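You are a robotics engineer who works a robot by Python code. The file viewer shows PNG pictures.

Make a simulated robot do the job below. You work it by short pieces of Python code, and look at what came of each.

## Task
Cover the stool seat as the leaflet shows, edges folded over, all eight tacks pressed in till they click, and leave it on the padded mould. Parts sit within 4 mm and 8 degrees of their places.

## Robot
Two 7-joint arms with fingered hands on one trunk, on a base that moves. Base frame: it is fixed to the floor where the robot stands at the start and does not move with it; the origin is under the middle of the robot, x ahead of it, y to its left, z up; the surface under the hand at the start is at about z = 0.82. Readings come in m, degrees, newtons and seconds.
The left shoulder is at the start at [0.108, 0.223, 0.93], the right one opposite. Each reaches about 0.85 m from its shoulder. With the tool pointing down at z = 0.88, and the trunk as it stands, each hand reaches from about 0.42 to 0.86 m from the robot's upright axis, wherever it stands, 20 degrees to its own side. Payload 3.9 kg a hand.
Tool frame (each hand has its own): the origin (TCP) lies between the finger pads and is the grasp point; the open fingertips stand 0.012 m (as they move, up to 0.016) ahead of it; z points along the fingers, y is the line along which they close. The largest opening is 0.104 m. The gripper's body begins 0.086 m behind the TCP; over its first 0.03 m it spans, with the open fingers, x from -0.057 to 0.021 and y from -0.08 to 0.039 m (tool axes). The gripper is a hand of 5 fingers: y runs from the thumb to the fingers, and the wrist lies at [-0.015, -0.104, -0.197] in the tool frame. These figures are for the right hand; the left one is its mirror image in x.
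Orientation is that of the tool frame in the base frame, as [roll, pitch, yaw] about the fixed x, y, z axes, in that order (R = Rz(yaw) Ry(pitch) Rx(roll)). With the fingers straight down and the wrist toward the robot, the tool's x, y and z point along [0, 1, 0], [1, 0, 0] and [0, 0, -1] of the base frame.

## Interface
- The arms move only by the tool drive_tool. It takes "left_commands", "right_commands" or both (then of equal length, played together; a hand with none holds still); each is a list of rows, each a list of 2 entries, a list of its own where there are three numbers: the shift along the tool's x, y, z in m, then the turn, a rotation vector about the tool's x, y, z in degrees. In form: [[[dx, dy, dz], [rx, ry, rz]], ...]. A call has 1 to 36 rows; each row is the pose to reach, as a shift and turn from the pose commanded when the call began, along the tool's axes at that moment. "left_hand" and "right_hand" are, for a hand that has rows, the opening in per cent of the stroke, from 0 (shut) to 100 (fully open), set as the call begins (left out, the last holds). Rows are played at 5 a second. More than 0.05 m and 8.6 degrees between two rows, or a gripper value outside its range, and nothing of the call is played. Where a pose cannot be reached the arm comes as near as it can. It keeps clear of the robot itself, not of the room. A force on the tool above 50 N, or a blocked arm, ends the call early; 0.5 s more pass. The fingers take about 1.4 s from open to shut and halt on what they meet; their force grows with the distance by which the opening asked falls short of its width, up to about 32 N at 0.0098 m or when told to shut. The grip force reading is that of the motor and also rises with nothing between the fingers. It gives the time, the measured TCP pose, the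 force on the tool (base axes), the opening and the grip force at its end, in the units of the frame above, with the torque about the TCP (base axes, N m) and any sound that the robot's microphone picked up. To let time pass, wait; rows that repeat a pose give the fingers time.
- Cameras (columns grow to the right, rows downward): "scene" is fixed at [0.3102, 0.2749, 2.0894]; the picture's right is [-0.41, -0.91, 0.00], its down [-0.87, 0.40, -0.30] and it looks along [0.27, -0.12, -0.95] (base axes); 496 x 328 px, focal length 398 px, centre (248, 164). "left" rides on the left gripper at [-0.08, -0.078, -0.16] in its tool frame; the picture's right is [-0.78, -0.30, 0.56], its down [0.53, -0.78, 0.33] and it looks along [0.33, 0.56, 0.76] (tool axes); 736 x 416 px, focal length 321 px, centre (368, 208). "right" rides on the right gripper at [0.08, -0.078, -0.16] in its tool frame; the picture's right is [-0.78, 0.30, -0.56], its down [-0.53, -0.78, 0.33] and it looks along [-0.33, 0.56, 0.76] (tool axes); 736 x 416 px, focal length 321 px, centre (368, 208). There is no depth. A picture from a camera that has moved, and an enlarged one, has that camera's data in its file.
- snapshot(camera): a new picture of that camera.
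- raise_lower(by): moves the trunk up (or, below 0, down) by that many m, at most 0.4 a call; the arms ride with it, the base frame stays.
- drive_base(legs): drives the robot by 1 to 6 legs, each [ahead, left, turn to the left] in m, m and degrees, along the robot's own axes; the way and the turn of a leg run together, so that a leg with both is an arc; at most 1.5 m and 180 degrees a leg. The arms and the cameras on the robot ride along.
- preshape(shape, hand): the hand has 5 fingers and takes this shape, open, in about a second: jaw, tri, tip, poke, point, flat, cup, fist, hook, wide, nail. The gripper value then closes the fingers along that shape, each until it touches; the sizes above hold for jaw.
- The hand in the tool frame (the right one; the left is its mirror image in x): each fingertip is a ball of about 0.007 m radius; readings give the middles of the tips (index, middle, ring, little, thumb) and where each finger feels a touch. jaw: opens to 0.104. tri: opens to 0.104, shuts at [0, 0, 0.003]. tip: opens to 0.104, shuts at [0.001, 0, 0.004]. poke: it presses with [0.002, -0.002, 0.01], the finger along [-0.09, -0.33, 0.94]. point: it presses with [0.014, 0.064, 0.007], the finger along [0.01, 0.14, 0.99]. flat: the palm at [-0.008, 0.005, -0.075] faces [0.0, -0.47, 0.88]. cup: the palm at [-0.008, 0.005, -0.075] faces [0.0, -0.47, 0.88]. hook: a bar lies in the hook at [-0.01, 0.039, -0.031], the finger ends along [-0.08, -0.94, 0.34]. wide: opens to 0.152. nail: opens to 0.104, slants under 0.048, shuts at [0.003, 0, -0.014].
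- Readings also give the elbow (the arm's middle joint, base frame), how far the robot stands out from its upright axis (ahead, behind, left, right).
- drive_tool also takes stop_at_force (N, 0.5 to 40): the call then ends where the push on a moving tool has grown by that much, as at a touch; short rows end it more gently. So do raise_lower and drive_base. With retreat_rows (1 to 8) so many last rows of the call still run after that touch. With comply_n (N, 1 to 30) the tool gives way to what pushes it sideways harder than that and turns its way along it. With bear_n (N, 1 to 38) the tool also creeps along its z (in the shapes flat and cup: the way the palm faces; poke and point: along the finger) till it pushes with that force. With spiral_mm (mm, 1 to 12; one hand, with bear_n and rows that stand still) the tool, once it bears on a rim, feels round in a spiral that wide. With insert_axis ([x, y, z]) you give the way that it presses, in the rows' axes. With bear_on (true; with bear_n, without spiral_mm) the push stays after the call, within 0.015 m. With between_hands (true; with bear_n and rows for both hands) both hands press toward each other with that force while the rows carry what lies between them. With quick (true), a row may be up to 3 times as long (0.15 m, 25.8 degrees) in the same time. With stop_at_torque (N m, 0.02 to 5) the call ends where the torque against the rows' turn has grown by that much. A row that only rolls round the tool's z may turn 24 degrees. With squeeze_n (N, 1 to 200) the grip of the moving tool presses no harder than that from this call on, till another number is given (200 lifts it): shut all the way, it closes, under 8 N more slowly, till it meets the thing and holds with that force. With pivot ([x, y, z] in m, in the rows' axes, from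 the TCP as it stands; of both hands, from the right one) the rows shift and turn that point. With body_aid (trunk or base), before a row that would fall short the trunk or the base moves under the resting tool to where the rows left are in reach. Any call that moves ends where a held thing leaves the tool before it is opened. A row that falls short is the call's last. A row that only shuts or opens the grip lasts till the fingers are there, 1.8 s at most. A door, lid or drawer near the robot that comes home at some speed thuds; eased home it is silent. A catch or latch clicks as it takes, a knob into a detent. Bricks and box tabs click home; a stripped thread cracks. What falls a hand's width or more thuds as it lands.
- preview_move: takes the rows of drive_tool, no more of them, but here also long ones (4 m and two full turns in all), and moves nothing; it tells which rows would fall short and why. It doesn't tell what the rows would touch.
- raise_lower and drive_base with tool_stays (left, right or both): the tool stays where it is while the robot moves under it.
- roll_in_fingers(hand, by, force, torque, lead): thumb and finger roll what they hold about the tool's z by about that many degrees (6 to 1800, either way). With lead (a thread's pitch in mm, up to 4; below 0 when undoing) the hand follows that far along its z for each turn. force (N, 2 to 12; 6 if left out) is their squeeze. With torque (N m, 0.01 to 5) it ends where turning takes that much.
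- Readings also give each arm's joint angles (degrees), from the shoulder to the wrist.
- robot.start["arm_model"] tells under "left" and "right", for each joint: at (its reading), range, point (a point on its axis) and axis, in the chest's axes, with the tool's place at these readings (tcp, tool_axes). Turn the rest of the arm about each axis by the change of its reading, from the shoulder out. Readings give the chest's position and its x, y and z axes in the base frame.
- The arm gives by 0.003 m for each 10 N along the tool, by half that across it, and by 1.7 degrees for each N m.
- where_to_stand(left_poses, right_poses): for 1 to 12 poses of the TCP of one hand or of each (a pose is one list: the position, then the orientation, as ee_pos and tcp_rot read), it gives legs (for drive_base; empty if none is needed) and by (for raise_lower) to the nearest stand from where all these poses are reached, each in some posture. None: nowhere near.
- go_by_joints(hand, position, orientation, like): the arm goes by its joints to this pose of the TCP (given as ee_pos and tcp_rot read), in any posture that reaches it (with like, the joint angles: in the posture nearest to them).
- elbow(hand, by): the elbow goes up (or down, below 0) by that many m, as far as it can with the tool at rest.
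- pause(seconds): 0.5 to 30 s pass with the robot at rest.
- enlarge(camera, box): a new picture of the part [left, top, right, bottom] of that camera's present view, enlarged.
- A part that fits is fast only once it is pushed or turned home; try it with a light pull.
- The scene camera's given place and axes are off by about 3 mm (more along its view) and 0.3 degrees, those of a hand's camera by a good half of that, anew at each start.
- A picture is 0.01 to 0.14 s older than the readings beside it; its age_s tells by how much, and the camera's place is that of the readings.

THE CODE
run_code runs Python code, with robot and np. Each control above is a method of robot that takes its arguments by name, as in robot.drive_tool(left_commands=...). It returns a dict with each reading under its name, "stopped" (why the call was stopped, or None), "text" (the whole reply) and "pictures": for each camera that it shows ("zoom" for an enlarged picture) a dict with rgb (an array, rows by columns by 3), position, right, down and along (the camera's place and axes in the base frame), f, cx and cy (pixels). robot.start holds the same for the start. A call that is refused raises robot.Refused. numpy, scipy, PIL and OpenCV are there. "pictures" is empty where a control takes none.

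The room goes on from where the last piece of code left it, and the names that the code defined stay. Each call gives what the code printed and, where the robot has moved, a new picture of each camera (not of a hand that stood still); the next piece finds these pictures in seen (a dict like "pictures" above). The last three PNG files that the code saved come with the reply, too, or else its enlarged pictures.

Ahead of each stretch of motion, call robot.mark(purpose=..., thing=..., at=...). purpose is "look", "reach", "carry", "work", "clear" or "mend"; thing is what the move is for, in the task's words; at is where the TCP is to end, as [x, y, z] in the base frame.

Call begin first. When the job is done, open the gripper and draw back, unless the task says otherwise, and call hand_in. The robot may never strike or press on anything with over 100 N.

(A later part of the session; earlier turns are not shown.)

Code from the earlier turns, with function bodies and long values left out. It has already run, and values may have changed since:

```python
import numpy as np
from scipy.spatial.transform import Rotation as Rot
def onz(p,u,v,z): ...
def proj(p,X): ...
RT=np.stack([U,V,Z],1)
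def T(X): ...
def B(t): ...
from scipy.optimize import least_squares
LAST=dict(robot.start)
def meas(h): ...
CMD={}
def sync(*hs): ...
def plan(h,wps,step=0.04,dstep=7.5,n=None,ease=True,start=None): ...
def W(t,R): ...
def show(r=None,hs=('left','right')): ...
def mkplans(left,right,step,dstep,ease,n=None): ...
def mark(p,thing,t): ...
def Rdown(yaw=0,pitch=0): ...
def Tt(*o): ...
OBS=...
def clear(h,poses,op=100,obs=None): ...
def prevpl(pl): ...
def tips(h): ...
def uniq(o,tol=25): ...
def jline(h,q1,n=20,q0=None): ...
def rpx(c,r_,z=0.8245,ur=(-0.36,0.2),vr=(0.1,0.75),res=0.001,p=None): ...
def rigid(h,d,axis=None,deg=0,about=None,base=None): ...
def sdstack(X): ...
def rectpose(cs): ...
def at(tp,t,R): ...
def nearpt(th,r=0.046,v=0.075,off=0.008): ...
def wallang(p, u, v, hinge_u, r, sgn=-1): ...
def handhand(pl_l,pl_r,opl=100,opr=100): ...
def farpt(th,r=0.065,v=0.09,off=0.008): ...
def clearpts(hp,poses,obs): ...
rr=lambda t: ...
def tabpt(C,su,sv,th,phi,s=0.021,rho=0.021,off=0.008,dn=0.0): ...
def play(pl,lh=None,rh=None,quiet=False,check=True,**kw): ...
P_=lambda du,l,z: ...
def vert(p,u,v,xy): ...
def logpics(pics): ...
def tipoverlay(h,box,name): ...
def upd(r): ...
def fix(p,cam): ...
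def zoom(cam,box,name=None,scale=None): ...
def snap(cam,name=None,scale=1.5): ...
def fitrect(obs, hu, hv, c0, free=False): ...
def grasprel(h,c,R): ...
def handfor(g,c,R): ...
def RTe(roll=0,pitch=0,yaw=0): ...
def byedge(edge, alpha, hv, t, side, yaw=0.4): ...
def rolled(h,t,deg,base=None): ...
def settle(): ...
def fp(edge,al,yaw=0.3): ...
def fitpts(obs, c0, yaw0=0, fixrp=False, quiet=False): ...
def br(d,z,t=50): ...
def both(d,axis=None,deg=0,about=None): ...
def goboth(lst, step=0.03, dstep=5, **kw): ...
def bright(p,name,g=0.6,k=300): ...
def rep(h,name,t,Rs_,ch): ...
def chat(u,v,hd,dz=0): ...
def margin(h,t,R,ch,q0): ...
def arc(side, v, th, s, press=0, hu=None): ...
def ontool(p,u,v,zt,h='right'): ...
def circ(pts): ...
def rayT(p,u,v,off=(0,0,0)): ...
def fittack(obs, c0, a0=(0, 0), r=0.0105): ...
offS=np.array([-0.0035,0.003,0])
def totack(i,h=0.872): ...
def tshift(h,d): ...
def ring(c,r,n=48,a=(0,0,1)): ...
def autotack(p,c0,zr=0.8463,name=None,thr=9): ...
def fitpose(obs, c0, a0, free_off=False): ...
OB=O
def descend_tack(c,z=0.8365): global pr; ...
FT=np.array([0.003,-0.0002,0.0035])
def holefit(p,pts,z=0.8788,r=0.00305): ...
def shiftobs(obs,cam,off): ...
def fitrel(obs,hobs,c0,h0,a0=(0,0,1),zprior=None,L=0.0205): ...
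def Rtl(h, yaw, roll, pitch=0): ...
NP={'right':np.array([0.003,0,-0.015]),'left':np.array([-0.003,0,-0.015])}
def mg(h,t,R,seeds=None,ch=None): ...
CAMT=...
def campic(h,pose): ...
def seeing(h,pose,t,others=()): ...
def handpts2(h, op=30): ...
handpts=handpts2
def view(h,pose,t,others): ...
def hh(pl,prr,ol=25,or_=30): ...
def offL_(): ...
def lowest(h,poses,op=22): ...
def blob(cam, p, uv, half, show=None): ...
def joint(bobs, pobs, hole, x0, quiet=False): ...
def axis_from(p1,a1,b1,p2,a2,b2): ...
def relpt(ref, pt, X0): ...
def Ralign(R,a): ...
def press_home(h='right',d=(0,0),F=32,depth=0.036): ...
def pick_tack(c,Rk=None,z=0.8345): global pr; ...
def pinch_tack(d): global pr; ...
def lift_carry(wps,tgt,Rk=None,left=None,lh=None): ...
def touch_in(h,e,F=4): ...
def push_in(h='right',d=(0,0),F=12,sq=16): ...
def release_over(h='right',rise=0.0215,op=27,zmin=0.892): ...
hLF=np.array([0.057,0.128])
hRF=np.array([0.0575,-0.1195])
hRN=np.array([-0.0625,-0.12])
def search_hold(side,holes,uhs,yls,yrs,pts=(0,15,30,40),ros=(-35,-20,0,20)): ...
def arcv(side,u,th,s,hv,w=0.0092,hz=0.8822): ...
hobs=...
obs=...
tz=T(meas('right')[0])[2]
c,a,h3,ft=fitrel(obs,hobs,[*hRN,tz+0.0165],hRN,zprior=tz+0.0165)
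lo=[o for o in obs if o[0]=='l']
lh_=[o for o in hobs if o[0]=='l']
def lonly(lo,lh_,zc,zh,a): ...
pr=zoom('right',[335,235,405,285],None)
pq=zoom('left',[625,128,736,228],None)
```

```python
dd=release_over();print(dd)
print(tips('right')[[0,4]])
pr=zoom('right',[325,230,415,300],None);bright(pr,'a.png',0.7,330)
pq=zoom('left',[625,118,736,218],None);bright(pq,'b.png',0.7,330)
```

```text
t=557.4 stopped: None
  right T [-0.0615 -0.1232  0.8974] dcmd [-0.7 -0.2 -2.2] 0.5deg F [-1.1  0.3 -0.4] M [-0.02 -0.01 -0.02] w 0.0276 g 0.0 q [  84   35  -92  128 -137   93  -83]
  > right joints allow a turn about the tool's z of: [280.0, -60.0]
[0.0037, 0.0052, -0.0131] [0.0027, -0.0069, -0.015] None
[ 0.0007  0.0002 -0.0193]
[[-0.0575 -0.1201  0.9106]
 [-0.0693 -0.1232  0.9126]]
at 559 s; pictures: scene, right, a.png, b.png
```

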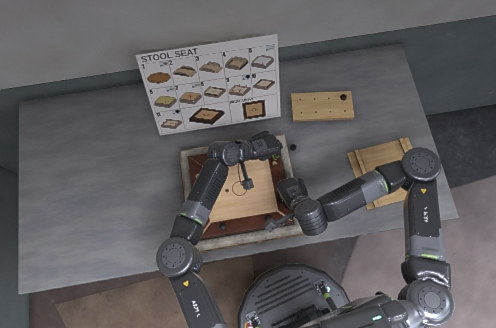

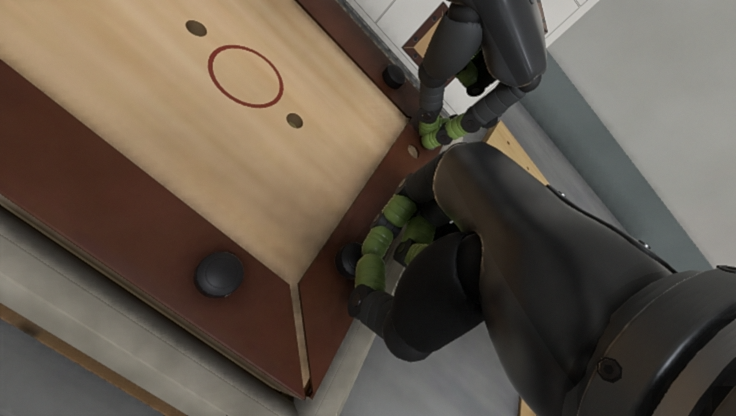

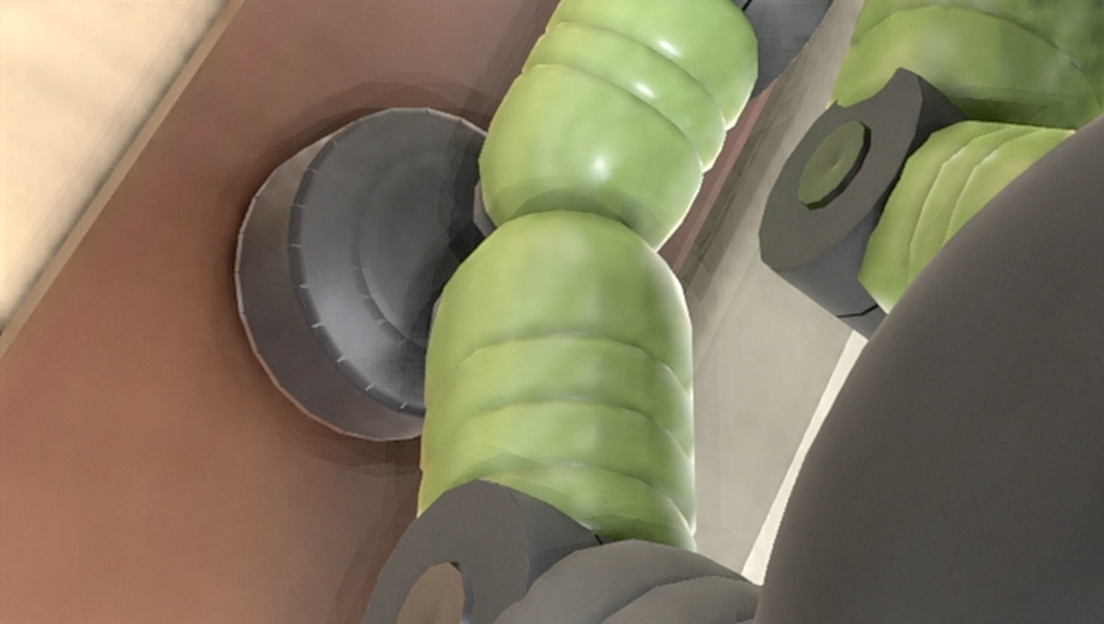

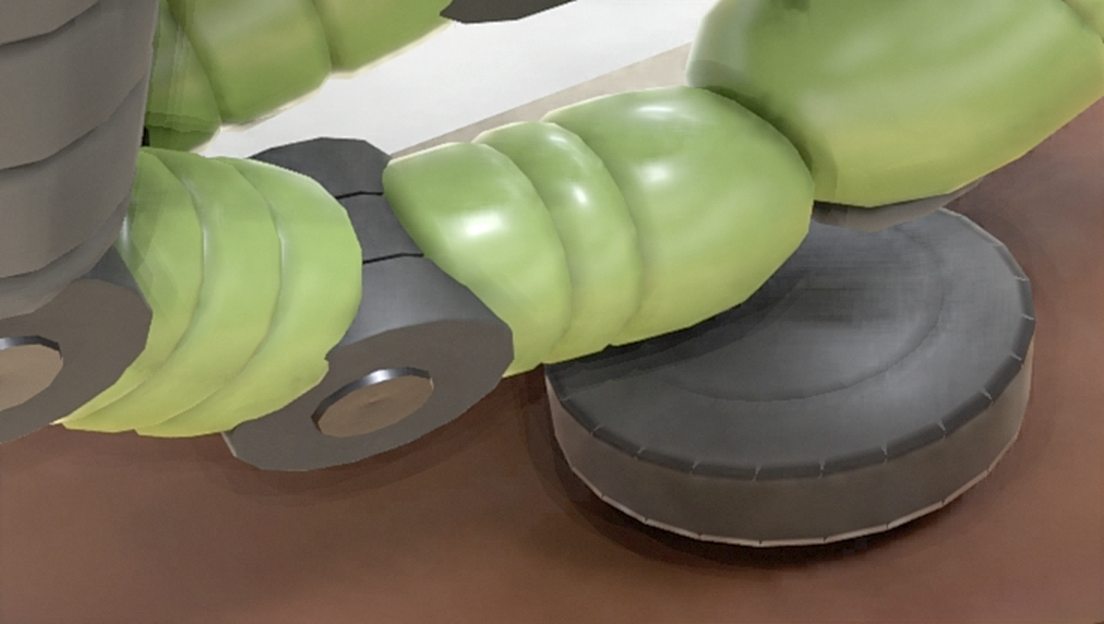

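```python
mark('work','tack',[-0.063,-0.122,0.885])
r=press_home('right',d=(-0.002,0.001),depth=0.0405)
print(tips('right')[[0,4]])
```

```text
t=561.3 stopped: stopped in row 8 (right hand): the force on the tool changed by as much as was asked; the commanded pose now lies on the row's line, as far along as the tool got
  right T [-0.0584 -0.1214  0.8848] dcmd [ 5.7  2.3 27.8] 1.7deg F [ 1.3 -0.1  5.1] M [ 0.01  0.01 -0.02] w 0.0002 g 12.1 q [  82   35  -93  127 -141   92  -82]
  > right joints allow a turn about the tool's z of: [280.0, -70.0]
  > heard: snap
  > stopped in row 8 (right hand): the force on the tool changed by as much as was asked; the commanded pose now lies on the row's line, as far along as the tool got
[[-0.0576 -0.1155  0.8998]
 [-0.0663 -0.1207  0.9003]]
at 561 s; pictures: scene, right
```

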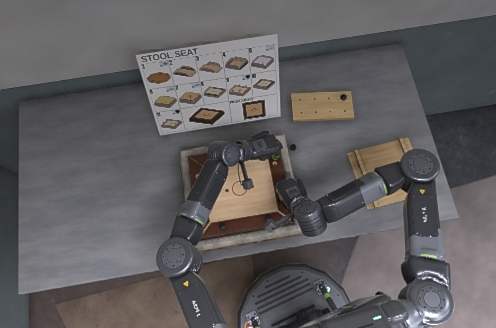

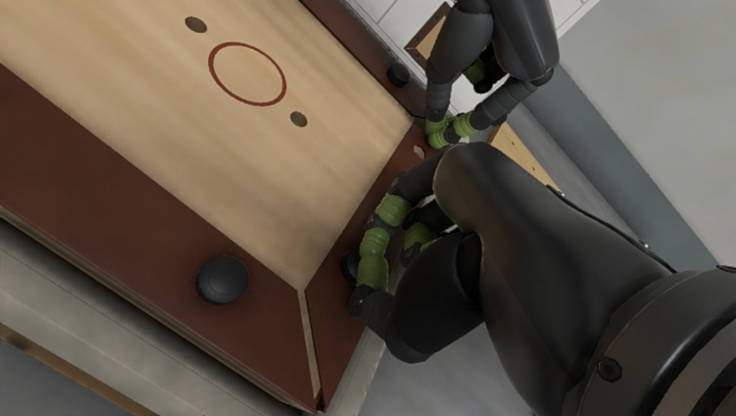

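```python
sync()
NP['right']=np.array([0.001,0,0.003]);NP['left']=np.array([-0.001,0,0.003])
tA=np.array([0.120,-0.197,0.828])
print('pick A right');
for ro in (35,45,50): print(ro,[(y,mg('right',tA,Rtl('right',y,ro))) for y in (-30,-15,0,15,30)])
for nm,t in (('RF',[*hRF,0.9]),('LF',[*hLF,0.9]),('mid',[0.03,0.0,0.89]),('midR',[0.04,-0.06,0.89])):
    for ro in (-45,45):
        print(nm,ro,[(y,mg('right',t,Rtl('right',y,ro))) for y in (-30,0,20,40,60,80,100)])
```

```text
pick A right
35 [(-30, '5(q5)'), (-15, '11(q5)'), (0, '30(q5)'), (15, '33(q7)'), (30, 'X3')]
45 [(-30, 'X11'), (-15, '8(q5)'), (0, '36(q5)'), (15, '16(q7)'), (30, 'X15')]
50 [(-30, 'X18'), (-15, '9(q5)'), (0, '41(q5)'), (15, '10(q7)'), (30, 'X20')]
RF -45 [(-30, '3(q6)'), (0, '16(q6)'), (20, '24(q6)'), (40, '24(q3)'), (60, '11(q5)'), (80, '6(q5)'), (100, '7(q7)')]
RF 45 [(-30, '2(q5)'), (0, '20(q5)'), (20, '44(q4)'), (40, '3(q7)'), (60, 'X40'), (80, 'X87'), (100, 'X135')]
LF -45 [(-30, 'X115'), (0, 'X74'), (20, 'X42'), (40, 'X7'), (60, '8(q2)'), (80, '17(q2)'), (100, '18(q7)')]
LF 45 [(-30, '18(q2)'), (0, '13(q5)'), (20, '36(q2)'), (40, '11(q7)'), (60, 'X37'), (80, 'X88'), (100, 'X139')]
mid -45 [(-30, 'X36'), (0, '1(q2)'), (20, '10(q2)'), (40, '18(q2)'), (60, '20(q5)'), (80, '10(q5)'), (100, '9(q5)')]
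mid 45 [(-30, '10(q5)'), (0, '7(q5)'), (20, '37(q5)'), (40, '17(q7)'), (60, 'X24'), (80, 'X72'), (100, 'X121')]
midR -45 [(-30, 'X6'), (0, '12(q2)'), (20, '19(q2)'), (40, '26(q3)'), (60, '15(q5)'), (80, '6(q5)'), (100, '8(q5)')]
midR 45 [(-30, '5(q5)'), (0, '12(q5)'), (20, '44(q4)'), (40, '10(q7)'), (60, 'X30'), (80, 'X78'), (100, 'X126')]
at 561 s; pictures: none, as the robot has not moved
```

```python
import itertools,time
PT=np.array([0.001,0,0.003]);yA=15
midR=np.array([0.035,-0.07,0.8905])
Rp=[at(PT,midR,Rtl('right',yA,-45)),at(PT,midR,Rtl('right',yA,45)),at(PT,midR+[0,0,0.03],Rtl('right',yA,0)),at(PT,[*hRF,0.9],Rtl('right',yA,-45)),at(PT,[*hRF,0.92],Rtl('right',yA,-45)),at(FT,[*hRF,0.885],Rdown(yA,0))]
vr=campic('right',Rp[3])['position']-B([*hRF,0.885]);vr/=np.linalg.norm(vr);print('right cam dir',vr@RT)
vr0=campic('right',Rp[5])['position']-B([*hRF,0.885]);vr0/=np.linalg.norm(vr0)
aL=handpts('left',0);cand=[];P0,R0=meas('left');t0_=time.time()
for az,el,D,yl,ro,pt in itertools.product((40,55,70,85),(25,35,45),(0.17,0.21,0.25),(-120,-105,-90,-75,-60),(-60,-45,-30,-15,0,20),(0,15,30,45)):
    cam=np.array([*hRF,0.885])+D*np.array([np.cos(np.radians(el))*np.cos(np.radians(az)),np.cos(np.radians(el))*np.sin(np.radians(az)),np.sin(np.radians(el))])
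    R=Rtl('left',yl,ro,pt);P=B(cam)-R@CAMT['left'][0];pz=(P,R)
    pc=campic('left',pz);q=proj(pc,B([*hRF,0.89]))
    if not(40<q[0]<690 and 40<q[1]<376) or (B([*hRF,0.89])-pc['position'])@pc['along']<0: continue
    X=T(P+aL[:,:3]@R.T)
    if (X[:,2]-aL[:,3]).min()<0.905 or (OBS['leaflet'](X)-aL[:,3]).min()<0.02: continue
    cand.append((az,el,D,yl,ro,pt,pz,q))
print(len(cand),time.time()-t0_)
res=[]
for az,el,D,yl,ro,pt,pz,q in cand:
    occ=min(view('left',pz,[*hRF,z],[('right',Rp[3],22)])[4] for z in (0.882,0.888))
    if occ<0.002: continue
    c_=min(hh(pz,x,0,30) for x in Rp)
    if c_<0.025: continue
    v=campic('left',pz)['position']-B([*hRF,0.885]);v/=np.linalg.norm(v)
    res.append((az,el,D,yl,ro,pt,round(c_,3),round(occ,3),round(np.degrees(np.arccos(v@vr))),round(np.degrees(np.arccos(v@vr0))),q.round().tolist(),T(pz[0]).round(3).tolist(),pz))
print(len(res))
res.sort(key=lambda r:np.linalg.norm(r[-1][0]-P0)/0.04+np.degrees(Rot.from_matrix(R0.T@r[-1][1]).magnitude())/7.5+r[2]*40-r[8]/10)
NP['left']=np.zeros(3)
for r_ in res[:25]: print(r_[:-1],mg('left',T(r_[-1][0]),r_[-1][1]))
```

```text
right cam dir [-0.5915  0.7175  0.3679]
308 1.4739031791687012
27
(70, 25, 0.17, -120, -30, 45, np.float64(0.033), np.float64(0.008), 54, 64, [636.0, 140.0], [0.177, -0.157, 0.942]) X65
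(70, 25, 0.21, -105, -15, 45, np.float64(0.065), np.float64(0.008), 54, 64, [633.0, 141.0], [0.198, -0.116, 0.934]) X74
(85, 25, 0.21, -90, -15, 45, np.float64(0.043), np.float64(0.012), 41, 56, [633.0, 141.0], [0.193, -0.08, 0.934]) X39
(70, 25, 0.21, -120, -30, 30, np.float64(0.041), np.float64(0.008), 54, 64, [548.0, 77.0], [0.193, -0.116, 0.927]) X65
(85, 25, 0.21, -105, -30, 30, np.float64(0.037), np.float64(0.012), 41, 56, [548.0, 77.0], [0.188, -0.081, 0.927]) X32
(70, 25, 0.25, -90, 20, 45, np.float64(0.038), np.float64(0.008), 54, 64, [519.0, 233.0], [0.155, -0.087, 0.92]) X90
(70, 25, 0.25, -75, 20, 45, np.float64(0.088), np.float64(0.008), 54, 64, [623.0, 212.0], [0.202, -0.076, 0.92]) X85
(70, 25, 0.21, -120, -30, 45, np.float64(0.051), np.float64(0.008), 54, 64, [638.0, 142.0], [0.189, -0.123, 0.959]) X71
(70, 25, 0.25, -90, 0, 45, np.float64(0.099), np.float64(0.008), 54, 64, [643.0, 157.0], [0.215, -0.075, 0.933]) X83
(70, 25, 0.25, -105, 0, 45, np.float64(0.051), np.float64(0.008), 54, 64, [542.0, 203.0], [0.169, -0.09, 0.933]) X87
(85, 25, 0.25, -75, 20, 45, np.float64(0.035), np.float64(0.012), 41, 56, [519.0, 233.0], [0.144, -0.063, 0.92]) X52
(85, 25, 0.25, -90, 0, 45, np.float64(0.046), np.float64(0.012), 41, 56, [542.0, 203.0], [0.157, -0.062, 0.933]) X49
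(85, 25, 0.21, -105, -30, 45, np.float64(0.043), np.float64(0.012), 41, 56, [638.0, 142.0], [0.186, -0.089, 0.959]) X36
(70, 25, 0.25, -105, -15, 45, np.float64(0.085), np.float64(0.008), 54, 64, [634.0, 142.0], [0.211, -0.082, 0.951]) X81
(85, 25, 0.25, -75, 0, 45, np.float64(0.081), np.float64(0.012), 41, 56, [643.0, 157.0], [0.198, -0.036, 0.933]) X43
(70, 25, 0.25, -120, -15, 45, np.float64(0.038), np.float64(0.008), 54, 64, [545.0, 204.0], [0.163, -0.096, 0.951]) X84
(85, 25, 0.25, -105, -15, 45, np.float64(0.033), np.float64(0.012), 41, 56, [545.0, 204.0], [0.153, -0.069, 0.951]) X47
(85, 25, 0.25, -60, 20, 45, np.float64(0.082), np.float64(0.012), 41, 56, [623.0, 212.0], [0.185, -0.04, 0.92]) X45
(85, 25, 0.25, -90, -15, 45, np.float64(0.081), np.float64(0.012), 41, 56, [634.0, 142.0], [0.196, -0.044, 0.951]) X41
(70, 25, 0.25, -120, -30, 30, np.float64(0.063), np.float64(0.008), 54, 64, [549.0, 78.0], [0.206, -0.082, 0.944]) X72
(85, 25, 0.25, -105, -30, 30, np.float64(0.06), np.float64(0.012), 41, 56, [549.0, 78.0], [0.191, -0.045, 0.944]) X34
(85, 25, 0.21, -120, -45, 45, np.float64(0.038), np.float64(0.012), 41, 56, [664.0, 154.0], [0.173, -0.097, 0.989]) X33
(70, 25, 0.25, -120, -30, 45, np.float64(0.071), np.float64(0.008), 54, 64, [640.0, 143.0], [0.202, -0.089, 0.976]) X78
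(85, 25, 0.25, -105, -30, 45, np.float64(0.067), np.float64(0.012), 41, 56, [640.0, 143.0], [0.189, -0.053, 0.976]) X38
(85, 25, 0.25, -120, -45, 30, np.float64(0.039), np.float64(0.012), 41, 56, [568.0, 100.0], [0.176, -0.062, 0.981]) X28
at 561 s; pictures: none, as the robot has not moved
```

```python
p=zoom('right',[180,10,330,135],None);bright(p,'a.png',0.8,300)
ps=zoom('scene',[270,130,315,175],None);bright(ps,'b.png',0.6,330)
p2=zoom('left',[370,205,450,290],None);bright(p2,'c.png',0.7,330)
v=(ps['position']-B([*hRF,0.885]))@RT;print(np.degrees(np.arctan2(v[1],v[0])),np.degrees(np.arcsin(v[2]/np.linalg.norm(v))))
```

```text
158.0331412662311 72.18876148210147
at 561 s; pictures: a.png, b.png, c.png
```

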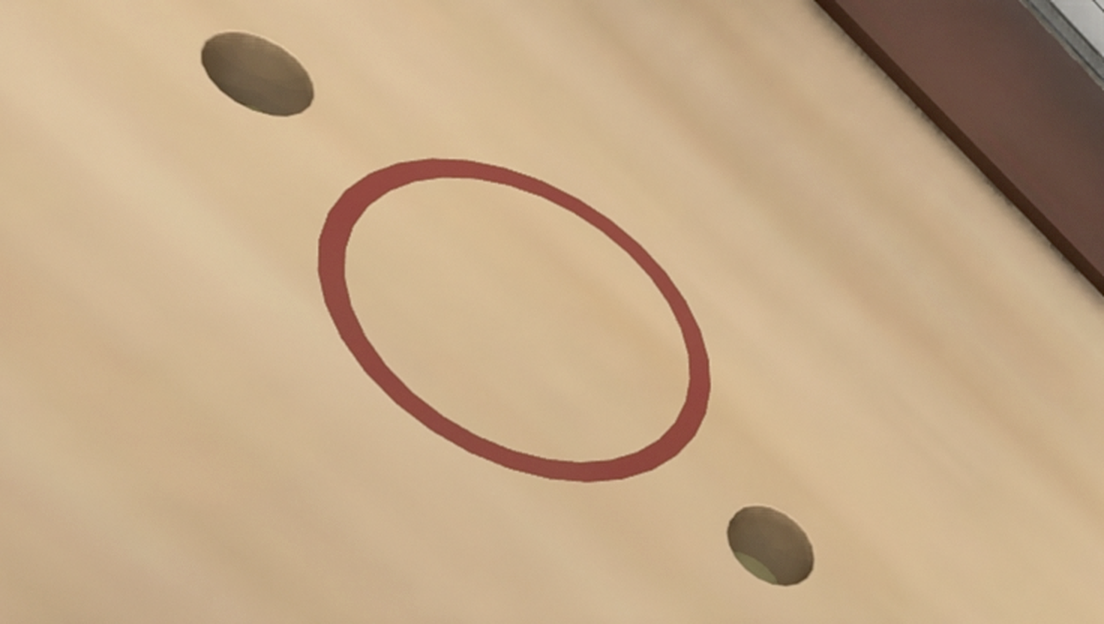

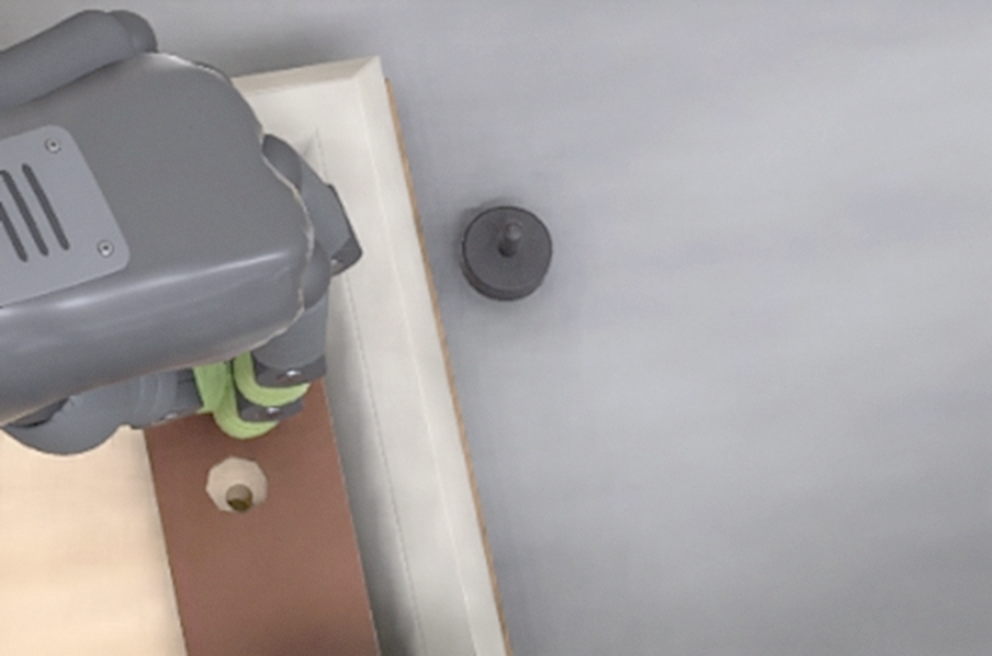

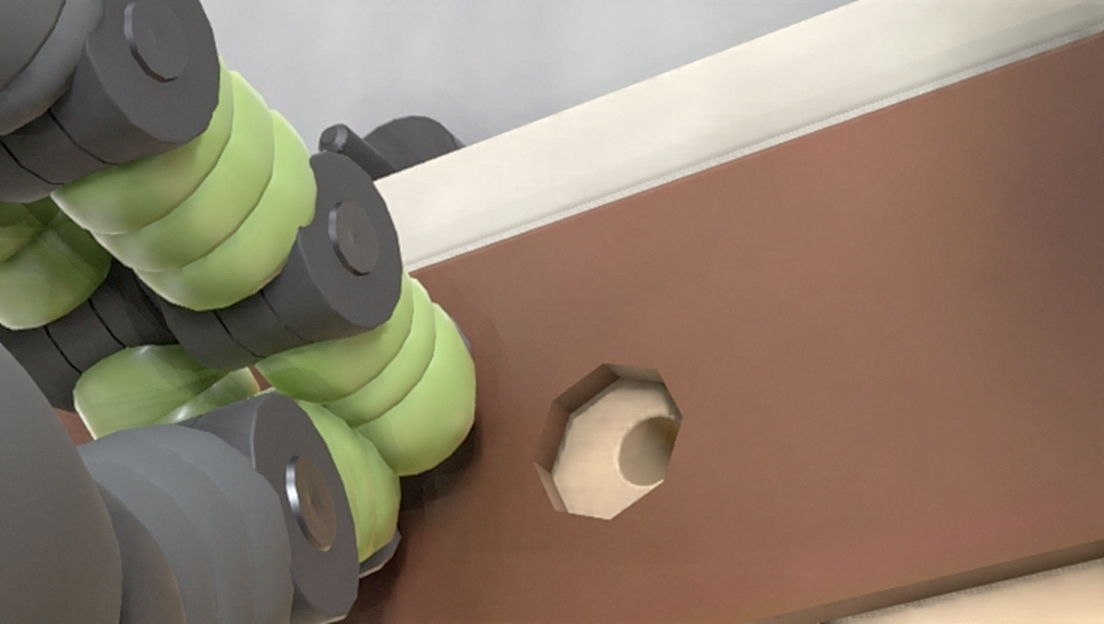

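```python
cand=[];t0_=time.time()
for az,el,D,yl,ro,pt in itertools.product((60,70,80,90,100),(25,35,45),(0.18,0.22,0.27),(-90,-75,-60,-45,-30),(-45,-30,-15,0,20,35),(0,15,30)):
    cam=np.array([*hRF,0.885])+D*np.array([np.cos(np.radians(el))*np.cos(np.radians(az)),np.cos(np.radians(el))*np.sin(np.radians(az)),np.sin(np.radians(el))])
    R=Rtl('left',yl,ro,pt);P=B(cam)-R@CAMT['left'][0];pz=(P,R)
    pc=campic('left',pz);q=proj(pc,B([*hRF,0.89]))
    if not(40<q[0]<690 and 40<q[1]<376) or (B([*hRF,0.89])-pc['position'])@pc['along']<0: continue
    X=T(P+aL[:,:3]@R.T)
    if (X[:,2]-aL[:,3]).min()<0.9 or (OBS['leaflet'](X)-aL[:,3]).min()<0.02: continue
    cand.append((az,el,D,yl,ro,pt,pz,q))
print(len(cand),time.time()-t0_)
res=[]
for yr in (20,40,60):
    Rq=[at(PT,[*hRF,0.9],Rtl('right',yr,-45)),at(PT,[*hRF,0.92],Rtl('right',yr,-45)),at(FT,[*hRF,0.885],Rdown(min(yr,25),0))]
    vr=campic('right',Rq[0])['position']-B([*hRF,0.885]);vr/=np.linalg.norm(vr)
    for az,el,D,yl,ro,pt,pz,q in cand:
        occ=view('left',pz,[*hRF,0.882],[('right',Rq[0],22)])[4]
        if occ<0.002: continue
        c_=min(hh(pz,x,0,30) for x in Rq)
        if c_<0.025: continue
        v=campic('left',pz)['position']-B([*hRF,0.885]);v/=np.linalg.norm(v)
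        res.append((yr,az,el,D,yl,ro,pt,round(float(c_),3),round(float(occ),3),round(np.degrees(np.arccos(v@vr))),q.round().tolist(),T(pz[0]).round(3).tolist(),round(float(view('left',pz,[*hRF,0.90],[('right',Rq[0],22)])[4]),3),pz))
print(len(res),time.time()-t0_)
mc={};out=[]
for r_ in res:
    k=r_[1:7]
    if k not in mc: mc[k]=mg('left',T(r_[-1][0]),r_[-1][1])
    if not mc[k].startswith('X') and int(mc[k].split('(')[0])>=8: out.append(r_[:-1]+(mc[k],))
print(len(out),time.time()-t0_)
for yr in (20,40,60):
    for o in sorted([o for o in out if o[0]==yr],key=lambda o:o[3]*100-o[9]/4)[:14]: print(o)
```

```text
246 1.1822624206542969
49 3.6545913219451904
24 17.077221155166626
(20, 100, 35, 0.22, -90, -30, 15, 0.029, 0.007, 33, [526.0, 54.0], [0.175, -0.043, 0.936], -0.001, '25(q2)')
(20, 100, 35, 0.22, -90, -30, 30, 0.039, 0.007, 33, [614.0, 115.0], [0.175, -0.059, 0.965], -0.001, '23(q2)')
(20, 100, 35, 0.22, -75, -15, 30, 0.053, 0.007, 33, [604.0, 118.0], [0.176, -0.041, 0.934], -0.001, '23(q2)')
(20, 100, 25, 0.22, -90, -30, 30, 0.04, 0.016, 32, [549.0, 77.0], [0.172, -0.04, 0.932], 0.011, '23(q2)')
(20, 100, 35, 0.27, -90, -30, 15, 0.057, 0.007, 33, [527.0, 54.0], [0.168, -0.003, 0.965], -0.002, '30(q2)')
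(20, 100, 35, 0.27, -90, -30, 30, 0.065, 0.007, 33, [615.0, 115.0], [0.168, -0.019, 0.994], -0.002, '28(q2)')
(20, 100, 35, 0.27, -90, -15, 15, 0.035, 0.007, 33, [465.0, 111.0], [0.138, -0.012, 0.931], -0.002, '19(q4)')
(20, 100, 35, 0.27, -90, -15, 30, 0.032, 0.007, 33, [529.0, 178.0], [0.138, -0.036, 0.963], -0.002, '14(q4)')
(20, 100, 35, 0.27, -75, -15, 15, 0.072, 0.007, 33, [529.0, 45.0], [0.162, 0.023, 0.931], -0.002, '29(q2)')
(20, 100, 35, 0.27, -75, -15, 30, 0.079, 0.007, 33, [605.0, 119.0], [0.169, -0.001, 0.963], -0.002, '28(q2)')
(20, 100, 35, 0.27, -60, 0, 30, 0.084, 0.007, 33, [608.0, 140.0], [0.162, 0.011, 0.94], -0.002, '29(q2)')
(20, 100, 35, 0.27, -45, 20, 30, 0.075, 0.007, 33, [585.0, 201.0], [0.144, 0.002, 0.925], -0.002, '29(q2)')
(20, 100, 35, 0.27, -45, 35, 30, 0.027, 0.007, 33, [498.0, 249.0], [0.111, -0.031, 0.926], -0.002, '20(q4)')
(20, 100, 35, 0.27, -30, 35, 30, 0.07, 0.007, 33, [589.0, 261.0], [0.141, -0.002, 0.926], -0.002, '31(q2)')
(40, 100, 25, 0.18, -90, -30, 30, 0.032, 0.012, 50, [547.0, 76.0], [0.178, -0.076, 0.915], 0.004, '18(q2)')
(40, 100, 25, 0.22, -90, -30, 30, 0.044, 0.012, 50, [549.0, 77.0], [0.172, -0.04, 0.932], 0.004, '23(q2)')
(40, 100, 25, 0.27, -90, -30, 30, 0.074, 0.012, 50, [550.0, 78.0], [0.164, 0.005, 0.953], 0.003, '28(q2)')
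(40, 100, 25, 0.27, -75, -15, 30, 0.094, 0.012, 50, [555.0, 67.0], [0.164, 0.022, 0.922], 0.003, '25(q4)')
(60, 100, 25, 0.18, -90, -30, 30, 0.036, 0.005, 68, [547.0, 76.0], [0.178, -0.076, 0.915], -0.005, '18(q2)')
(60, 100, 25, 0.22, -90, -30, 30, 0.053, 0.005, 68, [549.0, 77.0], [0.172, -0.04, 0.932], -0.006, '23(q2)')
(60, 100, 25, 0.27, -90, -30, 30, 0.081, 0.005, 68, [550.0, 78.0], [0.164, 0.005, 0.953], -0.006, '28(q2)')
(60, 100, 25, 0.27, -75, -15, 30, 0.101, 0.005, 68, [555.0, 67.0], [0.164, 0.022, 0.922], -0.006, '25(q4)')
at 561 s; pictures: none, as the robot has not moved
```

```python
cA=T(onz(ps,507,248,0.830));print('A scene',cA,cA+offS,'radius',np.linalg.norm(onz(ps,552,248,0.83)-onz(ps,507,248,0.83)))
print('mould base edge',T(onz(ps,430,270,0.83))+offS,'rim edge',T(onz(ps,423,270,0.865))+offS,'RF',T(onz(ps,239,498,0.88))+offS,'oct',T(onz(ps,237,485,0.8845))+offS)
pRFl=p2;pRFs=ps
def obspose(az,el,D,yl,ro,pt,hole=hRF):
    cam=np.array([*hole,0.885])+D*np.array([np.cos(np.radians(el))*np.cos(np.radians(az)),np.cos(np.radians(el))*np.sin(np.radians(az)),np.sin(np.radians(el))])
    R=Rtl('left',yl,ro,pt);return (B(cam)-R@CAMT['left'][0],R)
midR=np.array([0.04,-0.072,0.8905])
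for a_ in [(98,27,0.24,-88,-27,30),(98,28,0.26,-85,-24,28),(96,28,0.26,-85,-22,28),(100,28,0.25,-88,-25,25)]:
    pz=obspose(*a_);print(a_,T(pz[0]).round(3),mg('left',T(pz[0]),pz[1]),'leaf',(OBS['leaflet'](T(pz[0]+aL[:,:3]@pz[1].T))-aL[:,3]).min().round(3))
    for nm,x,t in [('mid-45',at(PT,midR,Rtl('right',25,-45)),midR),('mid-45 up',at(PT,midR+[0,0,.03],Rtl('right',25,-45)),midR),('mid+45',at(PT,midR,Rtl('right',25,45)),midR),('RF40',at(PT,[*hRF,0.9],Rtl('right',35,-45)),[*hRF,0.885]),('RF0',at(FT,[*hRF,0.885],Rdown(15,0)),[*hRF,0.9])]:
        v=view('left',pz,t,[('right',x,22)]);print('   ',nm,hh(pz,x,0,35).round(3),v[0].round(),round(v[2]),round(v[3]),round(v[4],3))
NP['right']=PT
print([(y,mg('right',midR,Rtl('right',y,45)),mg('right',midR,Rtl('right',y,-45))) for y in (15,20,25,30)])
print(lowest('right',[at(PT,[*(cA+offS)[:2],0.827],Rtl('right',0,ro)) for ro in (40,45,50)],30))
print(lowest('right',[at(PT,midR,Rtl('right',25,ro)) for ro in (-45,45)],30))
```

```text
A scene [ 0.1234 -0.2003  0.83  ] [ 0.1199 -0.1973  0.83  ] radius 0.010393737114569911
mould base edge [ 0.1176 -0.1787  0.83  ] rim edge [ 0.1061 -0.1714  0.865 ] RF [ 0.0557 -0.1189  0.88  ] oct [ 0.0574 -0.1185  0.8845]
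(98, 27, 0.24, -88, -27, 30) [ 0.176 -0.023  0.941] 19(q4) leaf 0.104
    mid-45 0.055 [625.  81.] 94 32 -0.006
    mid-45 up 0.044 [625.  81.] 94 32 0.019
    mid+45 0.074 [625.  81.] 94 32 0.01
    RF40 0.063 [572.  81.] 98 27 0.011
    RF0 0.076 [552.  68.] 98 24 0.014
(98, 28, 0.26, -85, -24, 28) [ 0.174 -0.002  0.943] 21(q4) leaf 0.107
    mid-45 0.065 [614.  77.] 95 33 -0.006
    mid-45 up 0.054 [614.  77.] 95 33 0.018
    mid+45 0.086 [614.  77.] 95 33 0.01
    RF40 0.077 [566.  74.] 98 28 0.01
    RF0 0.091 [549.  62.] 98 25 0.014
(96, 28, 0.26, -85, -22, 28) [ 0.178 -0.003  0.939] X3 leaf 0.102
    mid-45 0.068 [617.  75.] 92 33 -0.007
    mid-45 up 0.058 [617.  75.] 92 33 0.017
    mid+45 0.087 [617.  75.] 92 33 0.01
    RF40 0.08 [566.  73.] 96 28 0.009
    RF0 0.092 [550.  60.] 96 25 0.014
(100, 28, 0.25, -88, -25, 25) [ 0.163 -0.015  0.935] 26(q2) leaf 0.112
    mid-45 0.046 [575.  88.] 97 33 -0.005
    mid-45 up 0.035 [575.  88.] 97 33 0.018
    mid+45 0.066 [575.  88.] 97 33 0.011
    RF40 0.057 [531.  84.] 100 28 0.011
    RF0 0.071 [514.  72.] 100 25 0.014
[(15, '37(q5)', '19(q2)'), (20, '43(q4)', '21(q2)'), (25, '45(q7)', '23(q2)'), (30, '30(q7)', '25(q2)')]
[(np.float64(0.819), [0.1, -0.2]), (np.float64(0.819), [0.1, -0.2]), (np.float64(0.819), [0.1, -0.2])]
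[(np.float64(0.882), [0.06, -0.06]), (np.float64(0.883), [0.02, -0.08])]
at 561 s; pictures: none, as the robot has not moved
```

```python
sync()
pObs=obspose(99,28,0.255,-87,-25,27)
tR=T(CMD['right'][0]);tL=T(CMD['left'][0]);cA=cA+offS
RA=Rtl('right',0,45)
hovA=at(PT,[cA[0],cA[1]-0.038,0.827+0.040],RA)
wl=[W(tL+[0.001,0.003,0.022],CMD['left'][1]),W([0.12,-0.07,0.942],Rtl('left',-81,-12,21)),pObs]
wr=[W(tR+[0,-0.003,0.028],CMD['right'][1]),W([-0.01,-0.2,0.935],Rtl('right',6,18)),W([0.09,-0.245,0.905],Rtl('right',1,40)),hovA]
pl=mkplans(wl,wr,0.04,7.5,True)
print(len(pl['left']));handhand(pl['left'],pl['right'],10,27);clear('right',pl['right'],10);clear('right',[hovA],100);clear('left',pl['left'],0);prevpl(pl)
mark('mend','tack',T(hovA[0]))
r=play(pl)
r=upd(robot.preshape(shape='tip',hand='right'));show(r,('right',))
pr=snap('right','a.png')
```

```text
10
hand-hand (0.0687, 0, [-0.085, -0.085, -0.17], [0.003, 0.018, -0.088])
right 10 {'table': (0.0353, 9, [0.0, -0.012, 0.003]), 'mould': (0.0224, 0, [0.002, 0.012, 0.004]), 'leaflet': (0.1215, 9, [0.003, 0.017, -0.004]), 'stack': (0.0079, 9, [-0.036, 0.006, -0.095]), 'box': (-0.0296, 0, [0.002, 0.012, 0.004])}
right 1 {'table': (0.0353, 0, [0.0, -0.059, 0.003]), 'mould': (0.0515, 0, [0.002, 0.059, 0.004]), 'leaflet': (0.0855, 0, [0.002, 0.059, 0.004]), 'stack': (0.0079, 0, [-0.036, 0.006, -0.095]), 'box': (0.082, 0, [0.0, -0.059, 0.003])}
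left 10 {'table': (0.0713, 0, [-0.0, -0.007, 0.003]), 'mould': (0.0243, 0, [-0.0, -0.007, 0.003]), 'leaflet': (0.1106, 9, [-0.0, -0.007, 0.003]), 'stack': (0.1972, 0, [-0.006, 0.034, -0.035]), 'box': (-0.0277, 0, [-0.0, -0.007, 0.003])}
every row is in reach
t=563.7 stopped: None
  left T [ 0.1671 -0.0095  0.9401] dcmd [-1.4  0.1 -0.9] 0.3deg F [-0.  -1.1 -0.8] M [-0.03  0.02 -0.01] w 0.0002 g 10.2 q [  78    8  -63   34  126  -61 -101]
  right T [ 0.1197 -0.2368  0.8661] dcmd [-0.2  1.3 -2.3] 0.5deg F [ 0.1 -0.8  0.4] M [ 0.01 -0.01  0.  ] w 0.0002 g 12.5 q [  66   64  -82   98 -120   20 -102]
  > left joints allow a turn about the tool's z of: [0.0, -50.0]
  > right joints allow a turn about the tool's z of: [160.0, -10.0]
t=564.6 stopped: None
  right T [ 0.1196 -0.2369  0.8662] dcmd [-0.3  1.2 -2.2] 0.5deg F [-0.3  0.6  0.2] M [-0.03  0.    0.03] w 0.0917 g 0.0 q [  66   64  -82   98 -120   20 -102]
at 565 s; pictures: scene, right, left, a.png
```

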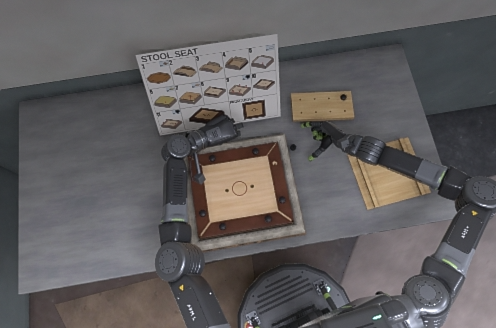

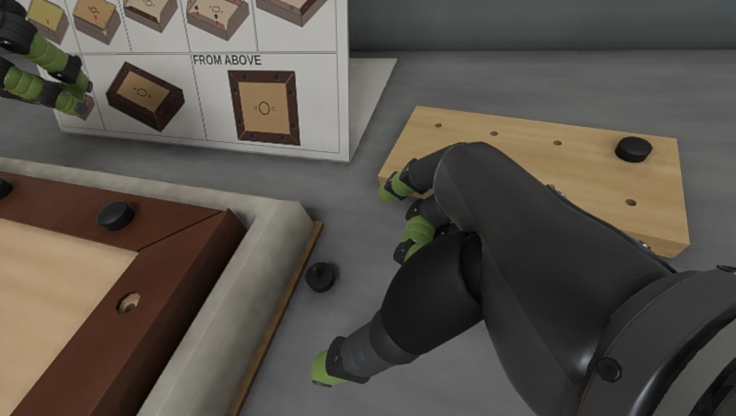

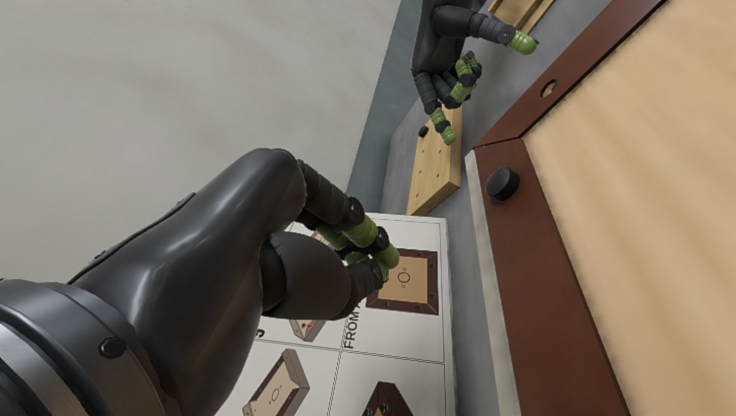

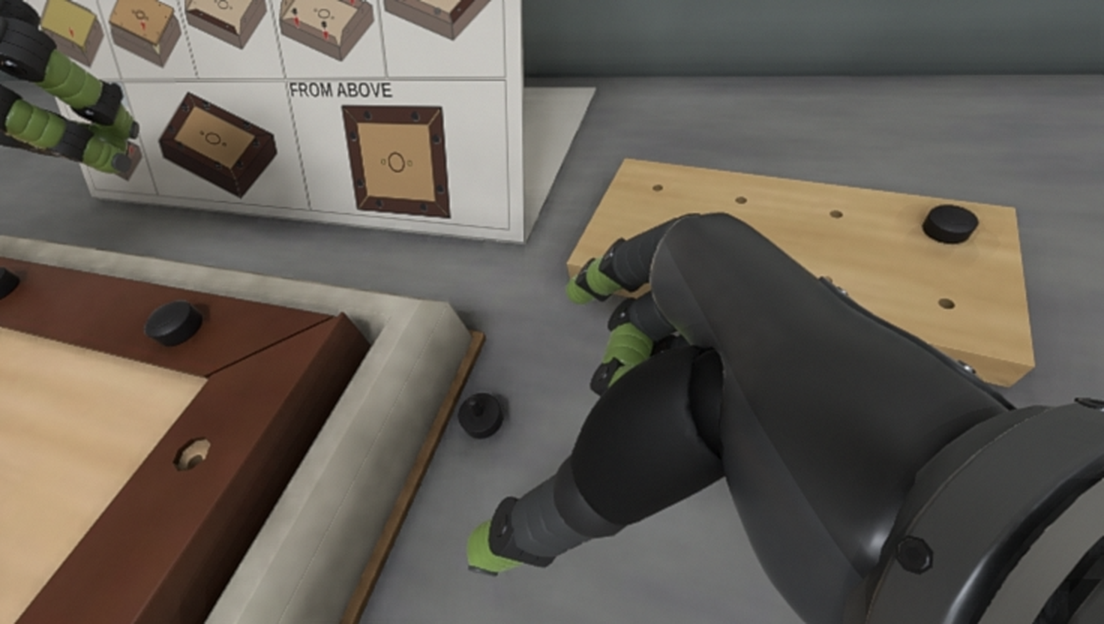

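```python
pr=zoom('right',[290,252,350,300],None);bright(pr,'a.png',0.5,400)
ps=zoom('scene',[280,135,310,160],None);bright(ps,'b.png',0.5,380)
pS=zoom('scene',[170,125,320,255],None);bright(pS,'c.png',0.7,320)
print(LAST['right_fingertips'])
```

```text
[[0.0, 0.0558, 0.0032], [-0.0097, -0.0037, -0.047], [-0.0244, -0.0069, -0.0574], [-0.0359, -0.0077, -0.0639], [-0.0003, -0.0565, 0.0028]]
at 568 s; pictures: a.png, b.png, c.png
```

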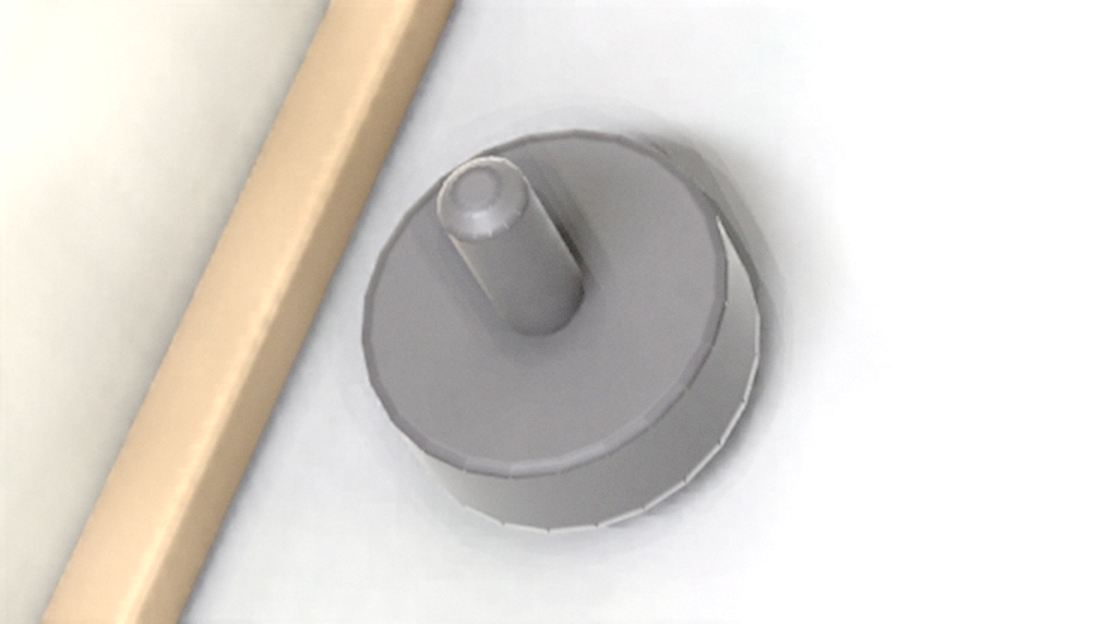

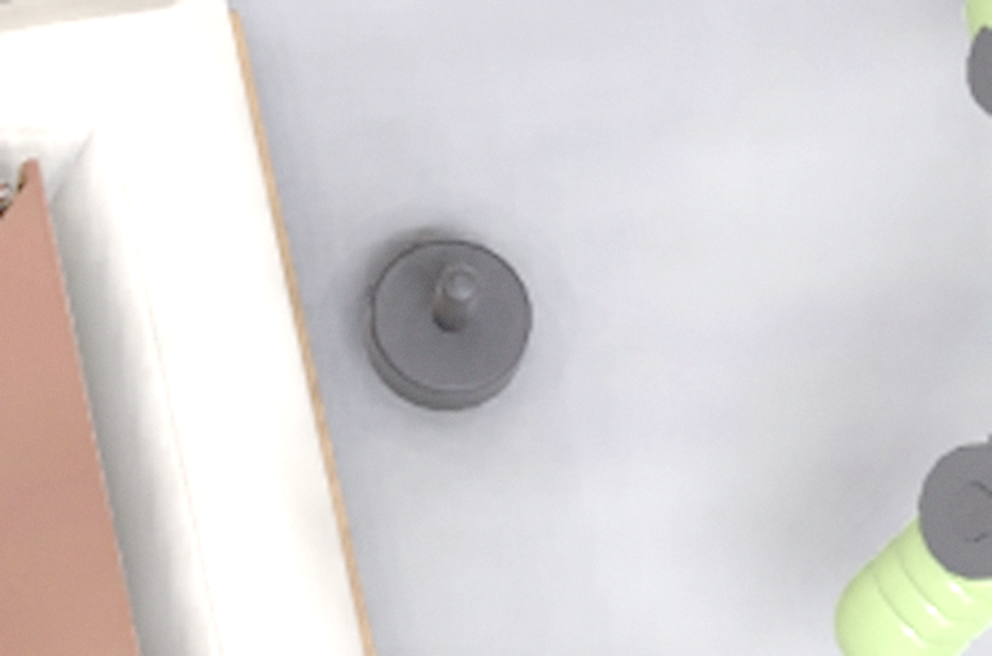

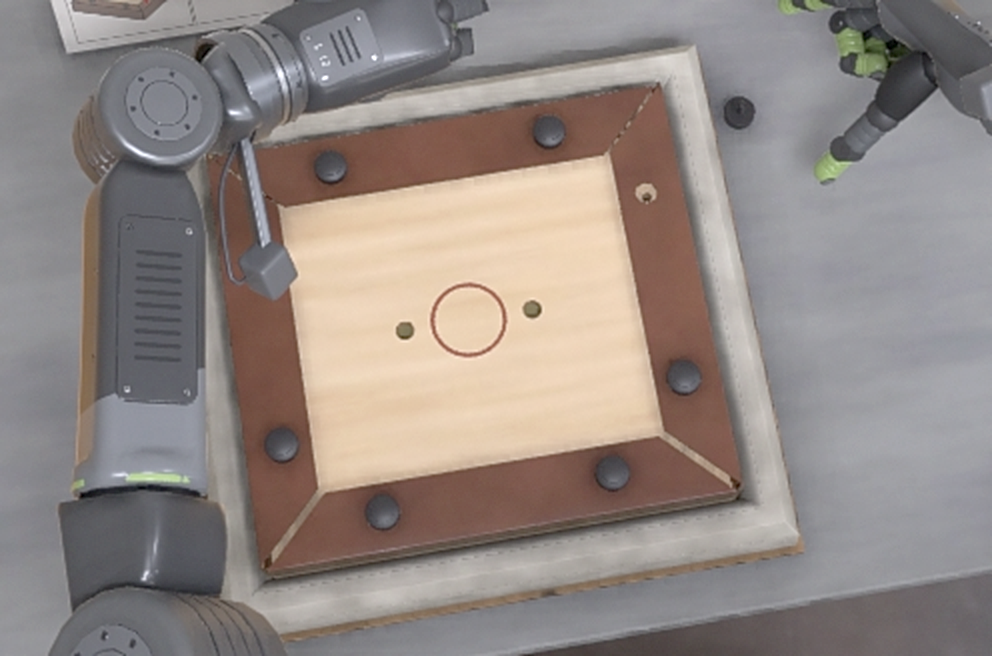

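```python
obs=OB('r',pr,[(361,332),(364,292),(378,252),(404,213),(530,135),(577,128),(623,135),(720,222),(728,262),(726,307),(713,350),(688,392),(652,428),(609,457),(561,474),(510,478),(465,470),(424,450),(391,418),(369,378)],0.0075,0.0105)\
+OB('r',pr,[(466,508),(504,526),(549,532),(597,527),(644,511),(686,484),(722,446),(747,403),(760,357),(760,312)],0,0.0105)+OB('r',pr,[(476,189)],0.0205,0)
c,a=fitpose(obs,[0.12,-0.197,0.8225],[0,0,-1])
obs2=obs+[('s',o+offS,d,h,rad) for _,o,d,h,rad in OB('s',ps,[(371,318),(451,240),(531,316),(451,393),(507,261),(507,372),(395,372),(395,262)],0.0075,0.0105)]
c2,a2=fitpose(obs2,[0.12,-0.197,0.8225],[0,0,-1])
for z in (0.8275,0.829,0.830): print(z,T(onz(pr,545,300,z)))
```

```text
rim centre [ 0.1182 -0.1979  0.8238] axis [ 0.004 -0.    -1.   ] tilt 179.7 az -3.0 off [0. 0. 0.] rms 0.06
rim centre [ 0.1189 -0.1973  0.8225] axis [ 0.008  0.    -1.   ] tilt 179.6 az 2.0 off [-0.1 -0.  -0. ] rms 0.29
0.8275 [ 0.1195 -0.1962  0.8275]
0.829 [ 0.1189 -0.1969  0.829 ]
0.83 [ 0.1186 -0.1973  0.83  ]
at 568 s; pictures: none, as the robot has not moved
```

```python
cA=np.array([0.1185,-0.1975])
mark('mend','tack',[*cA,0.83])
wr=[at(PT,[cA[0],cA[1]-0.004,0.846],RA),at(PT,[cA[0],cA[1]-0.0005,0.8335],RA)]
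pl={'right':plan('right',wr,0.014,7.5)};print(len(pl['right']))
r=play(pl,rh=33,stop_at_force=6)
print(tips('right')[[0,4]],r['right_fingertips'][0],r['right_fingertips'][4])
pr=zoom('right',[315,210,415,310],None);bright(pr,'a.png',0.5,380)
```

```text
6
t=571.8 stopped: None
  right T [ 0.1165 -0.1997  0.8322] dcmd [-2.   1.2 -2.7] 0.5deg F [-0.1 -0.5 -0.4] M [-0.01 -0.03  0.  ] w 0.0349 g 0.1 q [  60   58  -79   96 -134   21  -91]
  > right joints allow a turn about the tool's z of: [150.0, -110.0]
[[ 0.1411 -0.1965  0.8309]
 [ 0.0919 -0.1976  0.8301]] [0.0015, 0.0246, 0.003] [-0.0001, -0.0246, 0.0031]
at 572 s; pictures: scene, right, a.png
```

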